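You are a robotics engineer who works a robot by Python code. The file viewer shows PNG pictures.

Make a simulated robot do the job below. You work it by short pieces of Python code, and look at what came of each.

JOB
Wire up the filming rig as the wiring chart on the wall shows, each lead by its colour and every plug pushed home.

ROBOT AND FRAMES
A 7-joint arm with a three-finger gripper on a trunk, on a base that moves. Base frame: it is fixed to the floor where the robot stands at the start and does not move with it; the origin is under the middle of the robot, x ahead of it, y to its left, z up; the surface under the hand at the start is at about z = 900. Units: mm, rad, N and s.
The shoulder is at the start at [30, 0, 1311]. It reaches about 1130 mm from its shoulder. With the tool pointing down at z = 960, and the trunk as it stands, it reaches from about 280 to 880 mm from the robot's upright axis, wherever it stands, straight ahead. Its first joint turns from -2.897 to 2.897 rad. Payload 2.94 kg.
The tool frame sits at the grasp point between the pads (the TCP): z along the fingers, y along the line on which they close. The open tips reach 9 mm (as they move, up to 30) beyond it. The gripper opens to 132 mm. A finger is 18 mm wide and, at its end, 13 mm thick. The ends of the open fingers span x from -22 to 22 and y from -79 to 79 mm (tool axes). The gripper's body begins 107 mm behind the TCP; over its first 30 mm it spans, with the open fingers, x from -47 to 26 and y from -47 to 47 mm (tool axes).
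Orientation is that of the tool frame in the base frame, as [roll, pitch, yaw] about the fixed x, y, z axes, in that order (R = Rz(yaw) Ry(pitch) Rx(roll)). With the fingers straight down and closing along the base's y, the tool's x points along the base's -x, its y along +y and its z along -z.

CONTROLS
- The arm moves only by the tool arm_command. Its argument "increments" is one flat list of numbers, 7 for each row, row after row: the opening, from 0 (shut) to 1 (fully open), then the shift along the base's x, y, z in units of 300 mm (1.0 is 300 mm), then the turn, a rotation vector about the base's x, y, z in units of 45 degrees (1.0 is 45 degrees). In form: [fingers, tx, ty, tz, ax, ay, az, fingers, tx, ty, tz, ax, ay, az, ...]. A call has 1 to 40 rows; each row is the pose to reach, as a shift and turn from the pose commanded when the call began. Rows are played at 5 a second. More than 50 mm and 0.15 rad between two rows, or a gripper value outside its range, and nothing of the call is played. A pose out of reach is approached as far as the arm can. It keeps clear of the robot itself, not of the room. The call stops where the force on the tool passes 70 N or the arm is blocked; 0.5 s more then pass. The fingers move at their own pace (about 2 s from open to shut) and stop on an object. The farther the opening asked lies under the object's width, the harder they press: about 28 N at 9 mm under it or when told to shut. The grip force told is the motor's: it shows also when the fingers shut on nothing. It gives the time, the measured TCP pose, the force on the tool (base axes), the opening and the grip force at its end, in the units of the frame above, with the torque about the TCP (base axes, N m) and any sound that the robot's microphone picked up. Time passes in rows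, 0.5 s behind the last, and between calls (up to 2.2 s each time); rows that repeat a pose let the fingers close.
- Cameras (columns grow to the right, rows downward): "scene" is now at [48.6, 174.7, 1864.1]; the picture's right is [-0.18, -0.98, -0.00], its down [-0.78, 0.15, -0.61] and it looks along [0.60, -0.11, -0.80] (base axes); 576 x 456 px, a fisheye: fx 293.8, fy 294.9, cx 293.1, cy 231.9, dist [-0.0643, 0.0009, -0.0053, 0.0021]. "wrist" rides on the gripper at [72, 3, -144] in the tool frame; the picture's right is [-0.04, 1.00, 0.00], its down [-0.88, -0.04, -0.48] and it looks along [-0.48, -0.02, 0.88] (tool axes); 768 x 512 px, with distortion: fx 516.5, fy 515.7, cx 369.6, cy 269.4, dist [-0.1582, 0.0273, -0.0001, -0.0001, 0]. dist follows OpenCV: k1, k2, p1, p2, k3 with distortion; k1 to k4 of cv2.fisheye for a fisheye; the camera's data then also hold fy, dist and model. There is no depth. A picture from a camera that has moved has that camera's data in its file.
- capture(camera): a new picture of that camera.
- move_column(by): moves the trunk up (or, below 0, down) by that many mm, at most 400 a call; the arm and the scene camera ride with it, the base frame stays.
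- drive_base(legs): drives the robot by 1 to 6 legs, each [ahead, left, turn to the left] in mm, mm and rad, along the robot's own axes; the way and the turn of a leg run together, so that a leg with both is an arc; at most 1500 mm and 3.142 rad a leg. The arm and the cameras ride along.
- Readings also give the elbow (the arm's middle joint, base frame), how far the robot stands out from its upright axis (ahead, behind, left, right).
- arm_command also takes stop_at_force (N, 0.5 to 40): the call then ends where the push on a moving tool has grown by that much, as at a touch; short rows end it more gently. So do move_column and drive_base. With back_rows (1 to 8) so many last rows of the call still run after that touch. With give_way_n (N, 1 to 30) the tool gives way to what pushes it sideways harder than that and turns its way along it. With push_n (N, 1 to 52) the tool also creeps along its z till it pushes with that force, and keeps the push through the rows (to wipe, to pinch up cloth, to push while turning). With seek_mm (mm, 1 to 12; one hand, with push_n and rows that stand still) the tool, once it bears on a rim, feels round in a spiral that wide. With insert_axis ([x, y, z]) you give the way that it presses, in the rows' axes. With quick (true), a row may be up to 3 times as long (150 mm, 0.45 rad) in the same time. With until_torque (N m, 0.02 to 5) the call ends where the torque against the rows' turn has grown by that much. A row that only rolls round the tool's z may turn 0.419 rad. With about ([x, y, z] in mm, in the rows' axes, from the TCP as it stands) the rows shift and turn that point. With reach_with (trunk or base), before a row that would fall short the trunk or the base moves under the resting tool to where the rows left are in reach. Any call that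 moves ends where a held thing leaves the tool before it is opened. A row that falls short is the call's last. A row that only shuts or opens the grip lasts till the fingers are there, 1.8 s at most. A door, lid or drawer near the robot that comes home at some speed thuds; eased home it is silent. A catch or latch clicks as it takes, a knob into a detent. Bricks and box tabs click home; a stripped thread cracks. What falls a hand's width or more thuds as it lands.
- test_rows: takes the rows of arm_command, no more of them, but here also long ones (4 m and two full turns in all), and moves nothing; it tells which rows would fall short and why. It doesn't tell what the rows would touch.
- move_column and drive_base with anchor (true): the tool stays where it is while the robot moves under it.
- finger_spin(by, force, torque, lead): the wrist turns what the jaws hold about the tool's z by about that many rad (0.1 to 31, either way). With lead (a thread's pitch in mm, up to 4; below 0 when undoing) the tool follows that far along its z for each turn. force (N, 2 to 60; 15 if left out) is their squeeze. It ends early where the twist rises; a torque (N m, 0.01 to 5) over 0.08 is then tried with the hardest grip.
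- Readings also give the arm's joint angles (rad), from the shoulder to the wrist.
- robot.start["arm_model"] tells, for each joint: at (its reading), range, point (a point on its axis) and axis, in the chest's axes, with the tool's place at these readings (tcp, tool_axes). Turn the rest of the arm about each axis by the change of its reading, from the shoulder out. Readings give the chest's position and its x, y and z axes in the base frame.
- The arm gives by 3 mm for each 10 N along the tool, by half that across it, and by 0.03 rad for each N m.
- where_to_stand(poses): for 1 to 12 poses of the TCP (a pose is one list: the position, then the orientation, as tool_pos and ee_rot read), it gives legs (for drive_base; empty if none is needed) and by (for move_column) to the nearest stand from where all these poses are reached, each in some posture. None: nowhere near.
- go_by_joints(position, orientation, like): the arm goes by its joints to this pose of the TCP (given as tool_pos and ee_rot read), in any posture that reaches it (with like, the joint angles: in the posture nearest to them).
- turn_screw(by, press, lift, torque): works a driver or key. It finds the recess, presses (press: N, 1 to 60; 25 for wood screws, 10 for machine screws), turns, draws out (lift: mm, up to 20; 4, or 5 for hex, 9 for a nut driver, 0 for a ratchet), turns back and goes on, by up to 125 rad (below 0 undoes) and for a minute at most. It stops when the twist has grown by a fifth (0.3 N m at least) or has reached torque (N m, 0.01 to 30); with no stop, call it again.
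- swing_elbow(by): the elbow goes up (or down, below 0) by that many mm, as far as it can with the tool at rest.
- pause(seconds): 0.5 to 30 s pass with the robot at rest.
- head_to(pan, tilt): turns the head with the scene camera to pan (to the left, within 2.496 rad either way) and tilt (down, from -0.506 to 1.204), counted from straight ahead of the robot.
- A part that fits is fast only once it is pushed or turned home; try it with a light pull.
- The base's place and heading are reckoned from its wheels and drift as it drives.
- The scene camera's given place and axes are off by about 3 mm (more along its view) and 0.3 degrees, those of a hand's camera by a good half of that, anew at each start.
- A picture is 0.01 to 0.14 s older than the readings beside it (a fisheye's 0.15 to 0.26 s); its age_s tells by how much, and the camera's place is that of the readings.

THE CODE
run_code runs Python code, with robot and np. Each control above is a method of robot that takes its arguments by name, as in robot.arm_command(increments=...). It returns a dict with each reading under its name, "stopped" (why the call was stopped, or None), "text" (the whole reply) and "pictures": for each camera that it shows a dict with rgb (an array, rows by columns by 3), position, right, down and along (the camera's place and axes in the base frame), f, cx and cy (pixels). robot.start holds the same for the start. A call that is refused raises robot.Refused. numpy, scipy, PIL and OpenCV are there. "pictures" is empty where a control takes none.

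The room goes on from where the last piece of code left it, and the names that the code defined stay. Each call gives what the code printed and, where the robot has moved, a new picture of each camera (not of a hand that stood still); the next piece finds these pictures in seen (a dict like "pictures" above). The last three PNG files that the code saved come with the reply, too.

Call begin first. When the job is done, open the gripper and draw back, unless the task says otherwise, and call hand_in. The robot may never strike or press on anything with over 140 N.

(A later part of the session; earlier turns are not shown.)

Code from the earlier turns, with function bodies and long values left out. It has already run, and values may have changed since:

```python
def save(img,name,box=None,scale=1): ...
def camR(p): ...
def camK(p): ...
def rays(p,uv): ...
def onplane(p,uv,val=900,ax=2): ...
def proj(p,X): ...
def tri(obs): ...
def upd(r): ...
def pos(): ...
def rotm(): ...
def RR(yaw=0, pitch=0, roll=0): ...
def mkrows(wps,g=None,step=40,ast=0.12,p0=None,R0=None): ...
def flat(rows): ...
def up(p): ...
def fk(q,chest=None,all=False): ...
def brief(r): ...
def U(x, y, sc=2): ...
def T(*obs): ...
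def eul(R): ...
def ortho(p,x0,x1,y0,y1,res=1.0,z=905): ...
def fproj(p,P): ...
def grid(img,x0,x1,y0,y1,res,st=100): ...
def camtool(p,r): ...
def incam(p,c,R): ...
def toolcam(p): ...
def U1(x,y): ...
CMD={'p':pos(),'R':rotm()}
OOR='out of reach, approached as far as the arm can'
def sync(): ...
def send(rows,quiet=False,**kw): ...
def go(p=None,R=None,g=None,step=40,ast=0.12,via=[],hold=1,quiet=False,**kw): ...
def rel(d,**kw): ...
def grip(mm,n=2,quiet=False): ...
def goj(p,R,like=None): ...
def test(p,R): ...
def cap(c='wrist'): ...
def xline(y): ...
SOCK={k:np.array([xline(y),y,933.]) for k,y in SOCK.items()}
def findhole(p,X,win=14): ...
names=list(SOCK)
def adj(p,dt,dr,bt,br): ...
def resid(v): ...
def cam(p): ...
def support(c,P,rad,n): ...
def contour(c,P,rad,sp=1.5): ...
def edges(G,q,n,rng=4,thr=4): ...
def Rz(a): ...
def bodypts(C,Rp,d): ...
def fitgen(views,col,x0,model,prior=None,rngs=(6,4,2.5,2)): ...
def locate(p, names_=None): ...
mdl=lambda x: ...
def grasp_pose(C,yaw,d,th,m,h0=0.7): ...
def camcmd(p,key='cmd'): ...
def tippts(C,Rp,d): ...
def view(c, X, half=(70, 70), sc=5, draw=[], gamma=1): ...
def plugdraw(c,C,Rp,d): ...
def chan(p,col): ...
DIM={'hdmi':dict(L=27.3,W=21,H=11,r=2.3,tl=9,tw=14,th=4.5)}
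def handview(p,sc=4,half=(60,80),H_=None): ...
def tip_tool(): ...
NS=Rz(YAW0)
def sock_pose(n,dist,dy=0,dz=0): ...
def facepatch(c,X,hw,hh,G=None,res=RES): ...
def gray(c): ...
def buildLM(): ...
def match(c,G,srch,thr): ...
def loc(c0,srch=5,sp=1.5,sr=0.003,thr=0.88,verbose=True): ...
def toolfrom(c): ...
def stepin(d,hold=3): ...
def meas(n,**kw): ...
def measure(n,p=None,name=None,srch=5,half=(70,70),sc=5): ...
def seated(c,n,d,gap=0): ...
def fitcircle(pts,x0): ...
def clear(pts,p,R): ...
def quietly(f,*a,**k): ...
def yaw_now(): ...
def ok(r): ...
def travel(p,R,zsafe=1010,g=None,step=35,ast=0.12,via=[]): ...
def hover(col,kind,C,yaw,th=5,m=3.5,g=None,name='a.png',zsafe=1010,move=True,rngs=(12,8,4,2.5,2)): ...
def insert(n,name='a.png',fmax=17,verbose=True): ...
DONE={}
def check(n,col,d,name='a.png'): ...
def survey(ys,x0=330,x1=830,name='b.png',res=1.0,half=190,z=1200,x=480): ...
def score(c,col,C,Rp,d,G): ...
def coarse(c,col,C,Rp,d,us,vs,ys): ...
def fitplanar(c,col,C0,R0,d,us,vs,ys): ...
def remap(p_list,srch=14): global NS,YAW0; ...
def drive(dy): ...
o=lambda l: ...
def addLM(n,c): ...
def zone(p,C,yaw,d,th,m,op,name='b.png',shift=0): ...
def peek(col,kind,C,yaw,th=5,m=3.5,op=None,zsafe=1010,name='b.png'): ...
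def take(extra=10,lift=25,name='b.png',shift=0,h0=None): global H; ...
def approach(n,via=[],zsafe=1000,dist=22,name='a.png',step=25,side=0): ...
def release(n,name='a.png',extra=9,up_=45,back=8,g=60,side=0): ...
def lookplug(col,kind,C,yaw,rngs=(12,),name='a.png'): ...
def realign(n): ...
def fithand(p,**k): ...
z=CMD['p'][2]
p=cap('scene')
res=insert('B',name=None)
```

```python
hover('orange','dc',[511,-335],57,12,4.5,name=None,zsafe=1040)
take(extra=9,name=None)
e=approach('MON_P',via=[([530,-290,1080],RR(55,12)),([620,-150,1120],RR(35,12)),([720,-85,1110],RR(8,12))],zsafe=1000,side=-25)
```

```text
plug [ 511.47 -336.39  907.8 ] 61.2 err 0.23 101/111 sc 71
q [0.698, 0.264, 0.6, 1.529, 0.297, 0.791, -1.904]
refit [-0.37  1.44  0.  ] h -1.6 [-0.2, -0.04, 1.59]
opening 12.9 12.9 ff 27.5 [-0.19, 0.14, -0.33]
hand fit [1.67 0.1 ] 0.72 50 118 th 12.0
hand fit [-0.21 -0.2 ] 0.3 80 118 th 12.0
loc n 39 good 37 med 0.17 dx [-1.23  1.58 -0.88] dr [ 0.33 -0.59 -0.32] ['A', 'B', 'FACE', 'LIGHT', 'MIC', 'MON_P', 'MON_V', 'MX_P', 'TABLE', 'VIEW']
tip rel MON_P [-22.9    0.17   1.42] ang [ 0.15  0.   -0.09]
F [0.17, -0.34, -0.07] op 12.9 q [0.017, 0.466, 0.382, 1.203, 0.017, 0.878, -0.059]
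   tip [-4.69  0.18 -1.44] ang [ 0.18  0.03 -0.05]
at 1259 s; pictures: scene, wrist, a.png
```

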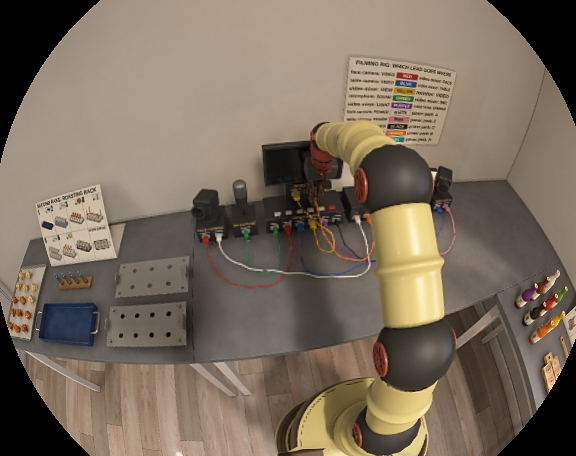

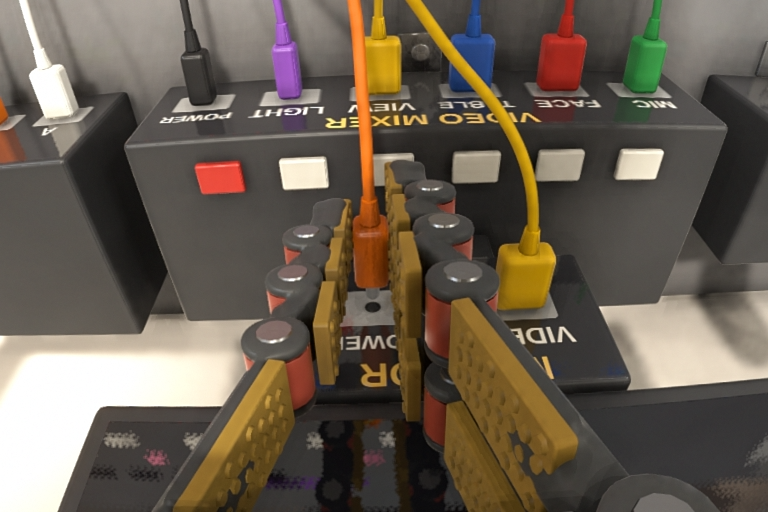

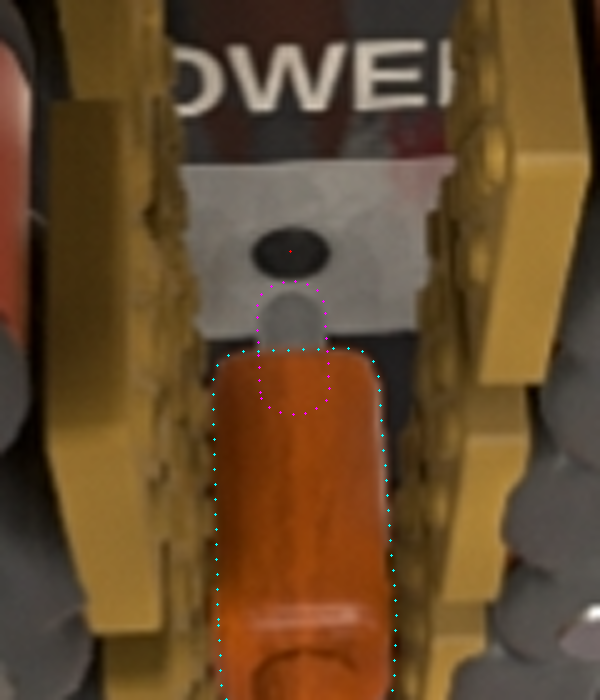

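```python
res=insert('MON_P',name=None)
if res=='home':
    release('MON_P',back=25,up_=40,g=45,name=None)
    FIN=[]
    for x_,y_,z_ in ((735,-10,1100),(690,80,1090),(680,210,1070),(675,335,1070),(690,80,1100),(715,-110,1090),(720,-230,1040),(720,-350,1040),(700,-480,1060),(660,-560,1070)):
        r=go([x_,y_,z_],RR(0,12),g=132 if len(FIN) else 90,hold=3,quiet=True)
        if r['stopped'] or OOR in r: break
        FIN.append(loc(cam(cap()),verbose=False)[0])
    r=go([560,-400,1150],RR(0,10),quiet=True)
    ims=[]
    for n in names:
        col,d,g0=DONE.get(n,('blue',DIM['hdmi'],0))
        c=min(FIN,key=lambda c:abs(c['position'][1]-SOCK[n][1]))
        x,*e_=fitgen([c],col,[0.],lambda x:(seated(c,n,d,x[0]),NS,d),rngs=(5,3,2));print(n,col,'gap then %.1f now %.1f'%(g0,x[0]),end=' | ')
        ims.append(view(c,SOCK[n]+[-4,0,4],(44,48),3,plugdraw(c,seated(c,n,d),NS,d)[:1]))
    save(np.concatenate([np.concatenate(ims[i:i+5],1) for i in(0,5,10,15)],0),'a.png')
```

```text
x-2.8 y-0.0 z-1.1 F0,-0,0 | x-1.7 y-0.1 z0.0 F0,-0,-0 | x-0.7 y-0.3 z-0.7 F-0,0,0 | x-0.2 y0.8 z-0.8 F-0,0,-0 | x1.2 y0.2 z-1.5 F-1,0,-1 | x1.9 y0.1 z-1.5 F-2,0,-1 | x3.2 y0.1 z-1.5 F-3,0,-0 | x4.3 y0.1 z-1.6 F-5,1,0 | x5.2 y0.1 z-1.6 F-7,-0,1 | x5.6 y0.1 z-1.6 F-9,1,1 | x5.9 y0.1 z-1.6 F-10,-0,1 | x6.4 y0.1 z-1.6 F-11,-0,1 | x9.2 y0.1 z-1.6 F-9,0,1 snap | x10.0 y0.1 z-1.6 F-9,0,0 | x10.5 y0.1 z-1.7 F-12,-0,1 | x10.5 y0.1 z-1.6 F-16,0,2
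MON_P home ['snap'] e [10.48  0.08 -1.62]
F [-0.22, -0.47, 0.51]
MON_P orange gap [0.46] [np.float64(0.42332005015538243), 57, 94] lm 41
FC_V red gap then 0.2 now 0.4 | FC_P white gap then 0.5 now 0.9 | SOUND green gap then 0.3 now 0.4 | MIC green gap then 0.4 now 0.4 | FACE red gap then 0.3 now 0.4 | TABLE blue gap then 0.0 now 0.6 | VIEW yellow gap then 0.2 now 0.4 | LIGHT purple gap then 0.3 now 0.4 | MX_P black gap then 0.5 now 0.5 | A white gap then 1.1 now 0.9 | B orange gap then 0.4 now 0.4 | C black gap then 0.5 now 0.5 | D teal gap then 0.5 now 0.5 | E pink gap then 0.3 now 0.3 | DIM purple gap then 0.2 now 0.2 | L_P teal gap then 0.5 now 0.5 | TC_V blue gap then 0.2 now 0.4 | TC_P pink gap then 0.1 now -0.1 | MON_V yellow gap then 0.1 now 0.2 | MON_P orange gap then 0.5 now 0.6 |
at 1302 s; pictures: scene, wrist, a.png
```

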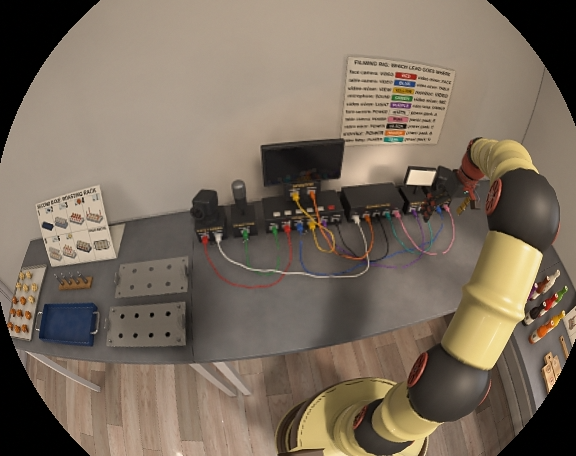

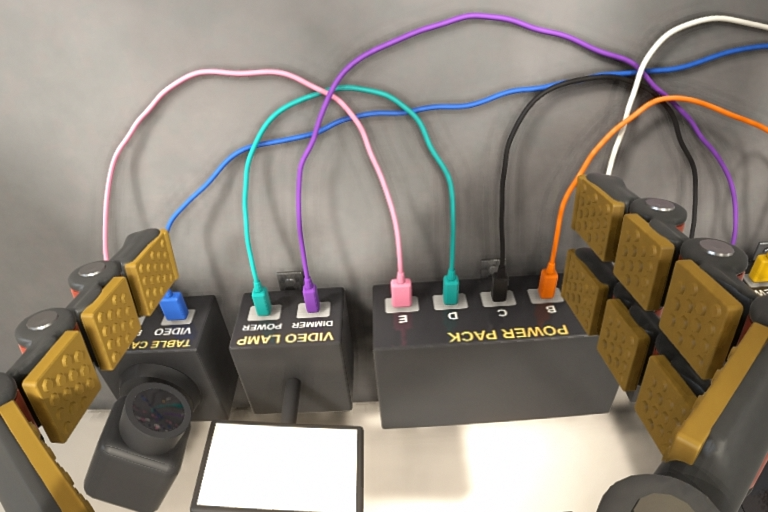

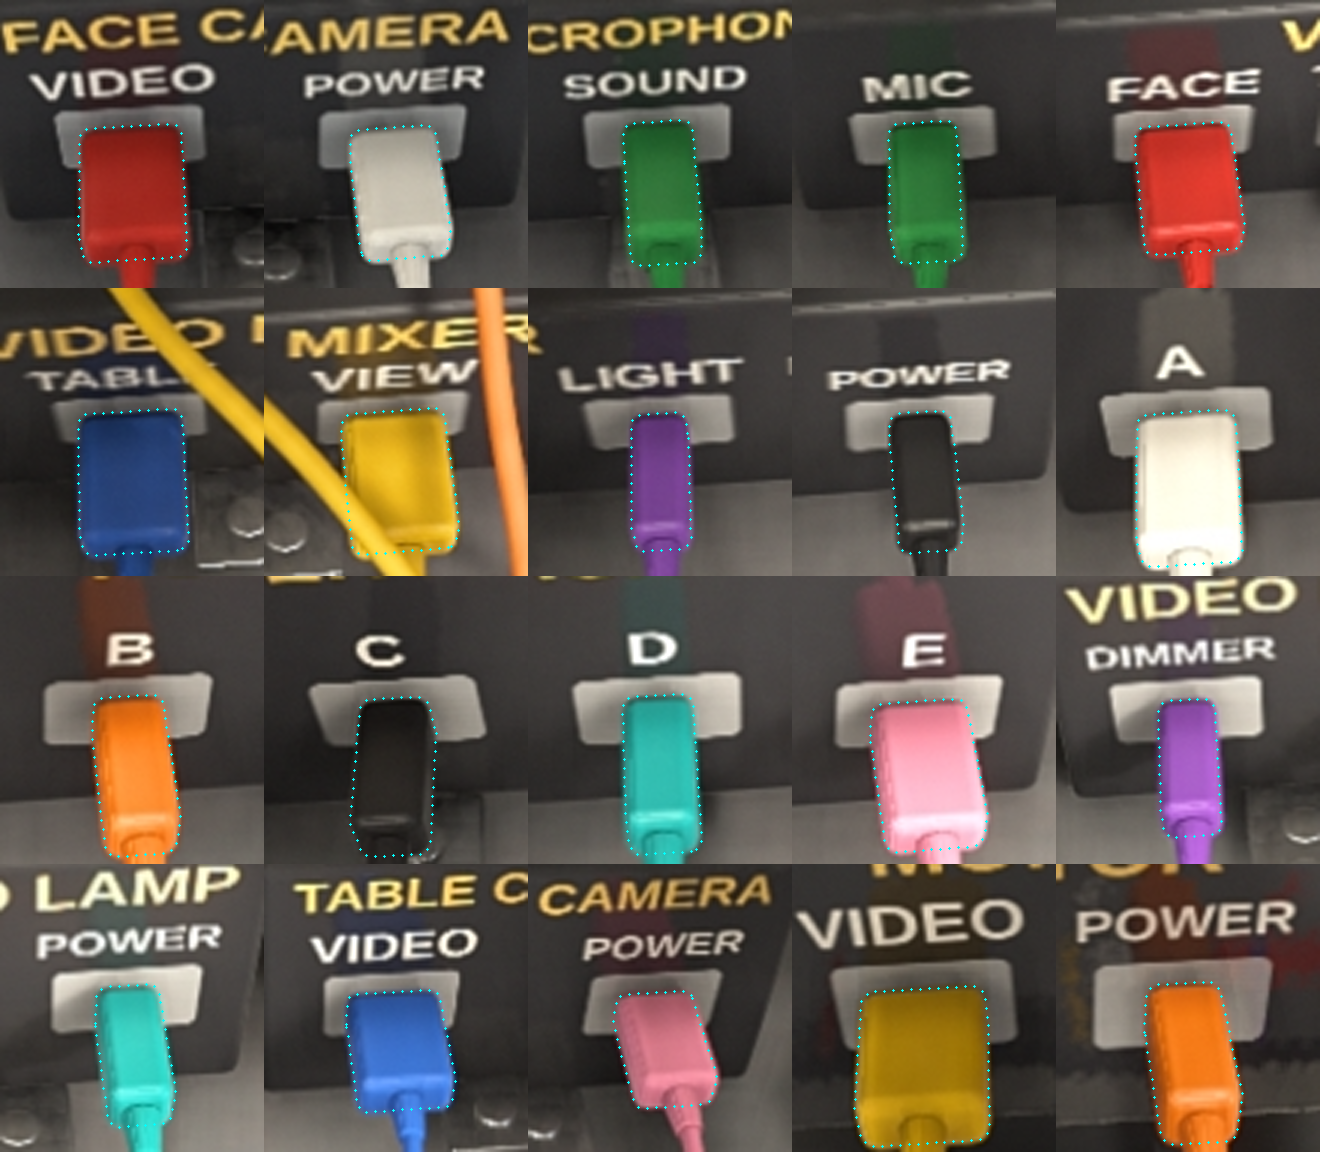

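```python
r=go([400,-300,1280],RR(0,0),g=132,hold=2)
r=go([400,150,1280],RR(0,0),hold=2,quiet=True)
r=upd(robot.head_to(pan=-0.5,tilt=0.85));pr=cap('scene')
r=go([380,-330,1290],RR(0,0),hold=2)
r=upd(robot.head_to(pan=-0.15,tilt=0.85));r=upd(robot.pause(seconds=3))
p=cap('scene');save(p['rgb'],'a.png',(170,130,480,310),4);save(pr['rgb'],'b.png',(300,130,576,400),3)
```

```text
t 1303.8 p [399.5, -297.3, 1280.4] r [-3.14, -0.001, -3.141] F [-0.2, -0.1, 0.0] T [0.01, -0.01, 0.01] op 131.5 ff 0.1 q [ 0.63 -0.16  0.32  1.63  0.    1.34 -0.63]  {'mean force': [-0.7, 0.55, 0.16]}
t 1312.8 p [379.3, -329.5, 1289.7] r [-3.14, -0.001, -3.141] F [0.6, 0.7, -0.2] T [0.0, 0.0, -0.02] op 131.5 ff 0.2 q [ 0.71 -0.15  0.31  1.61  0.    1.37 -0.71]  {'mean force': [0.01, -0.36, -0.13]}
at 1317 s; pictures: scene, wrist, a.png, b.png
```

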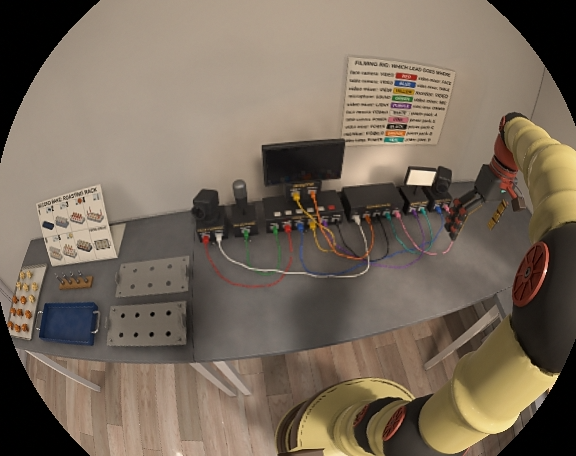

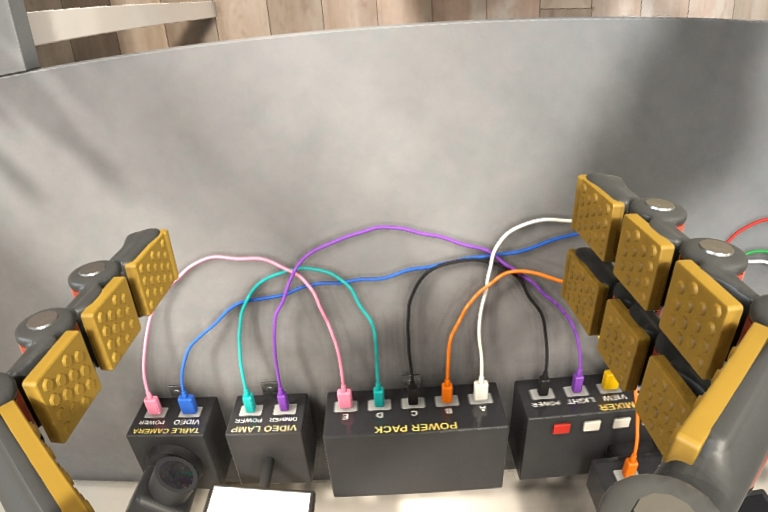

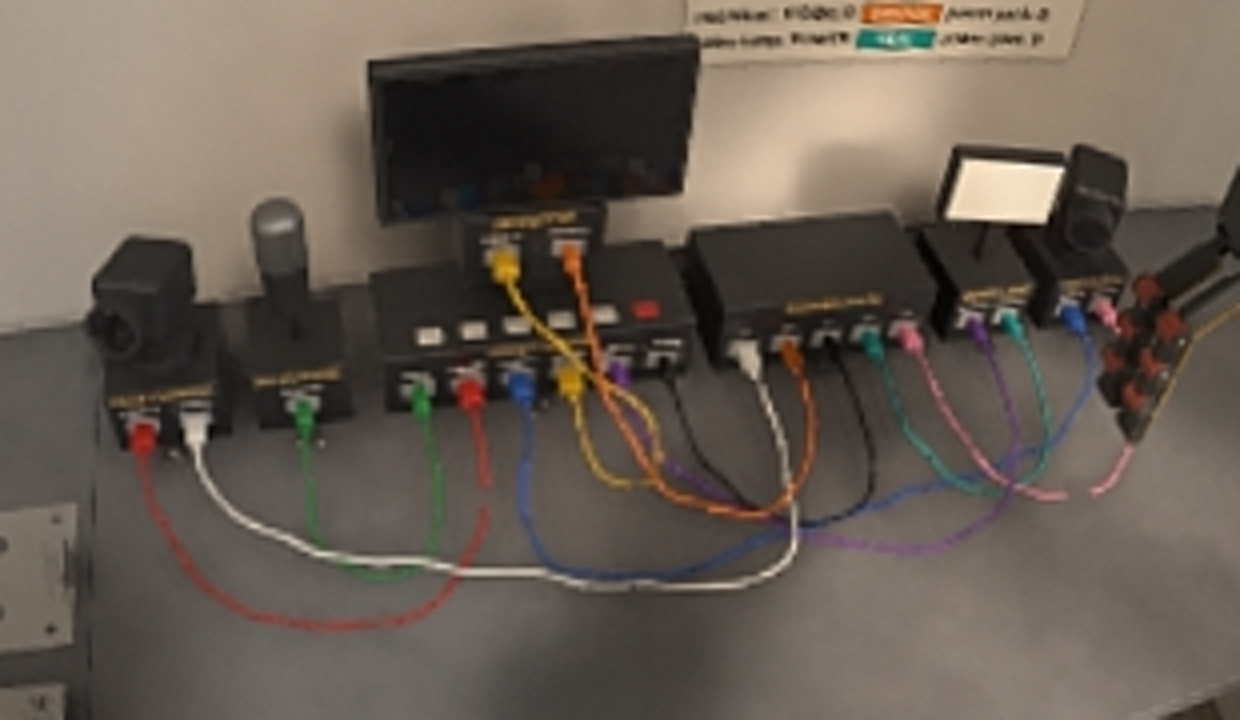

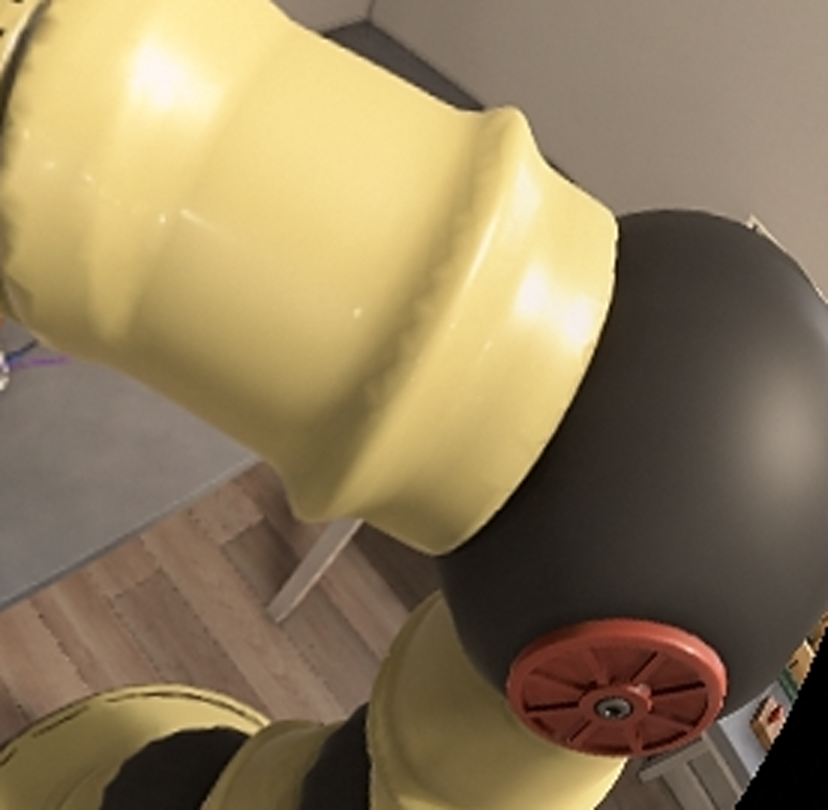

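Request:
hand_in()

```text
Handed in.
```

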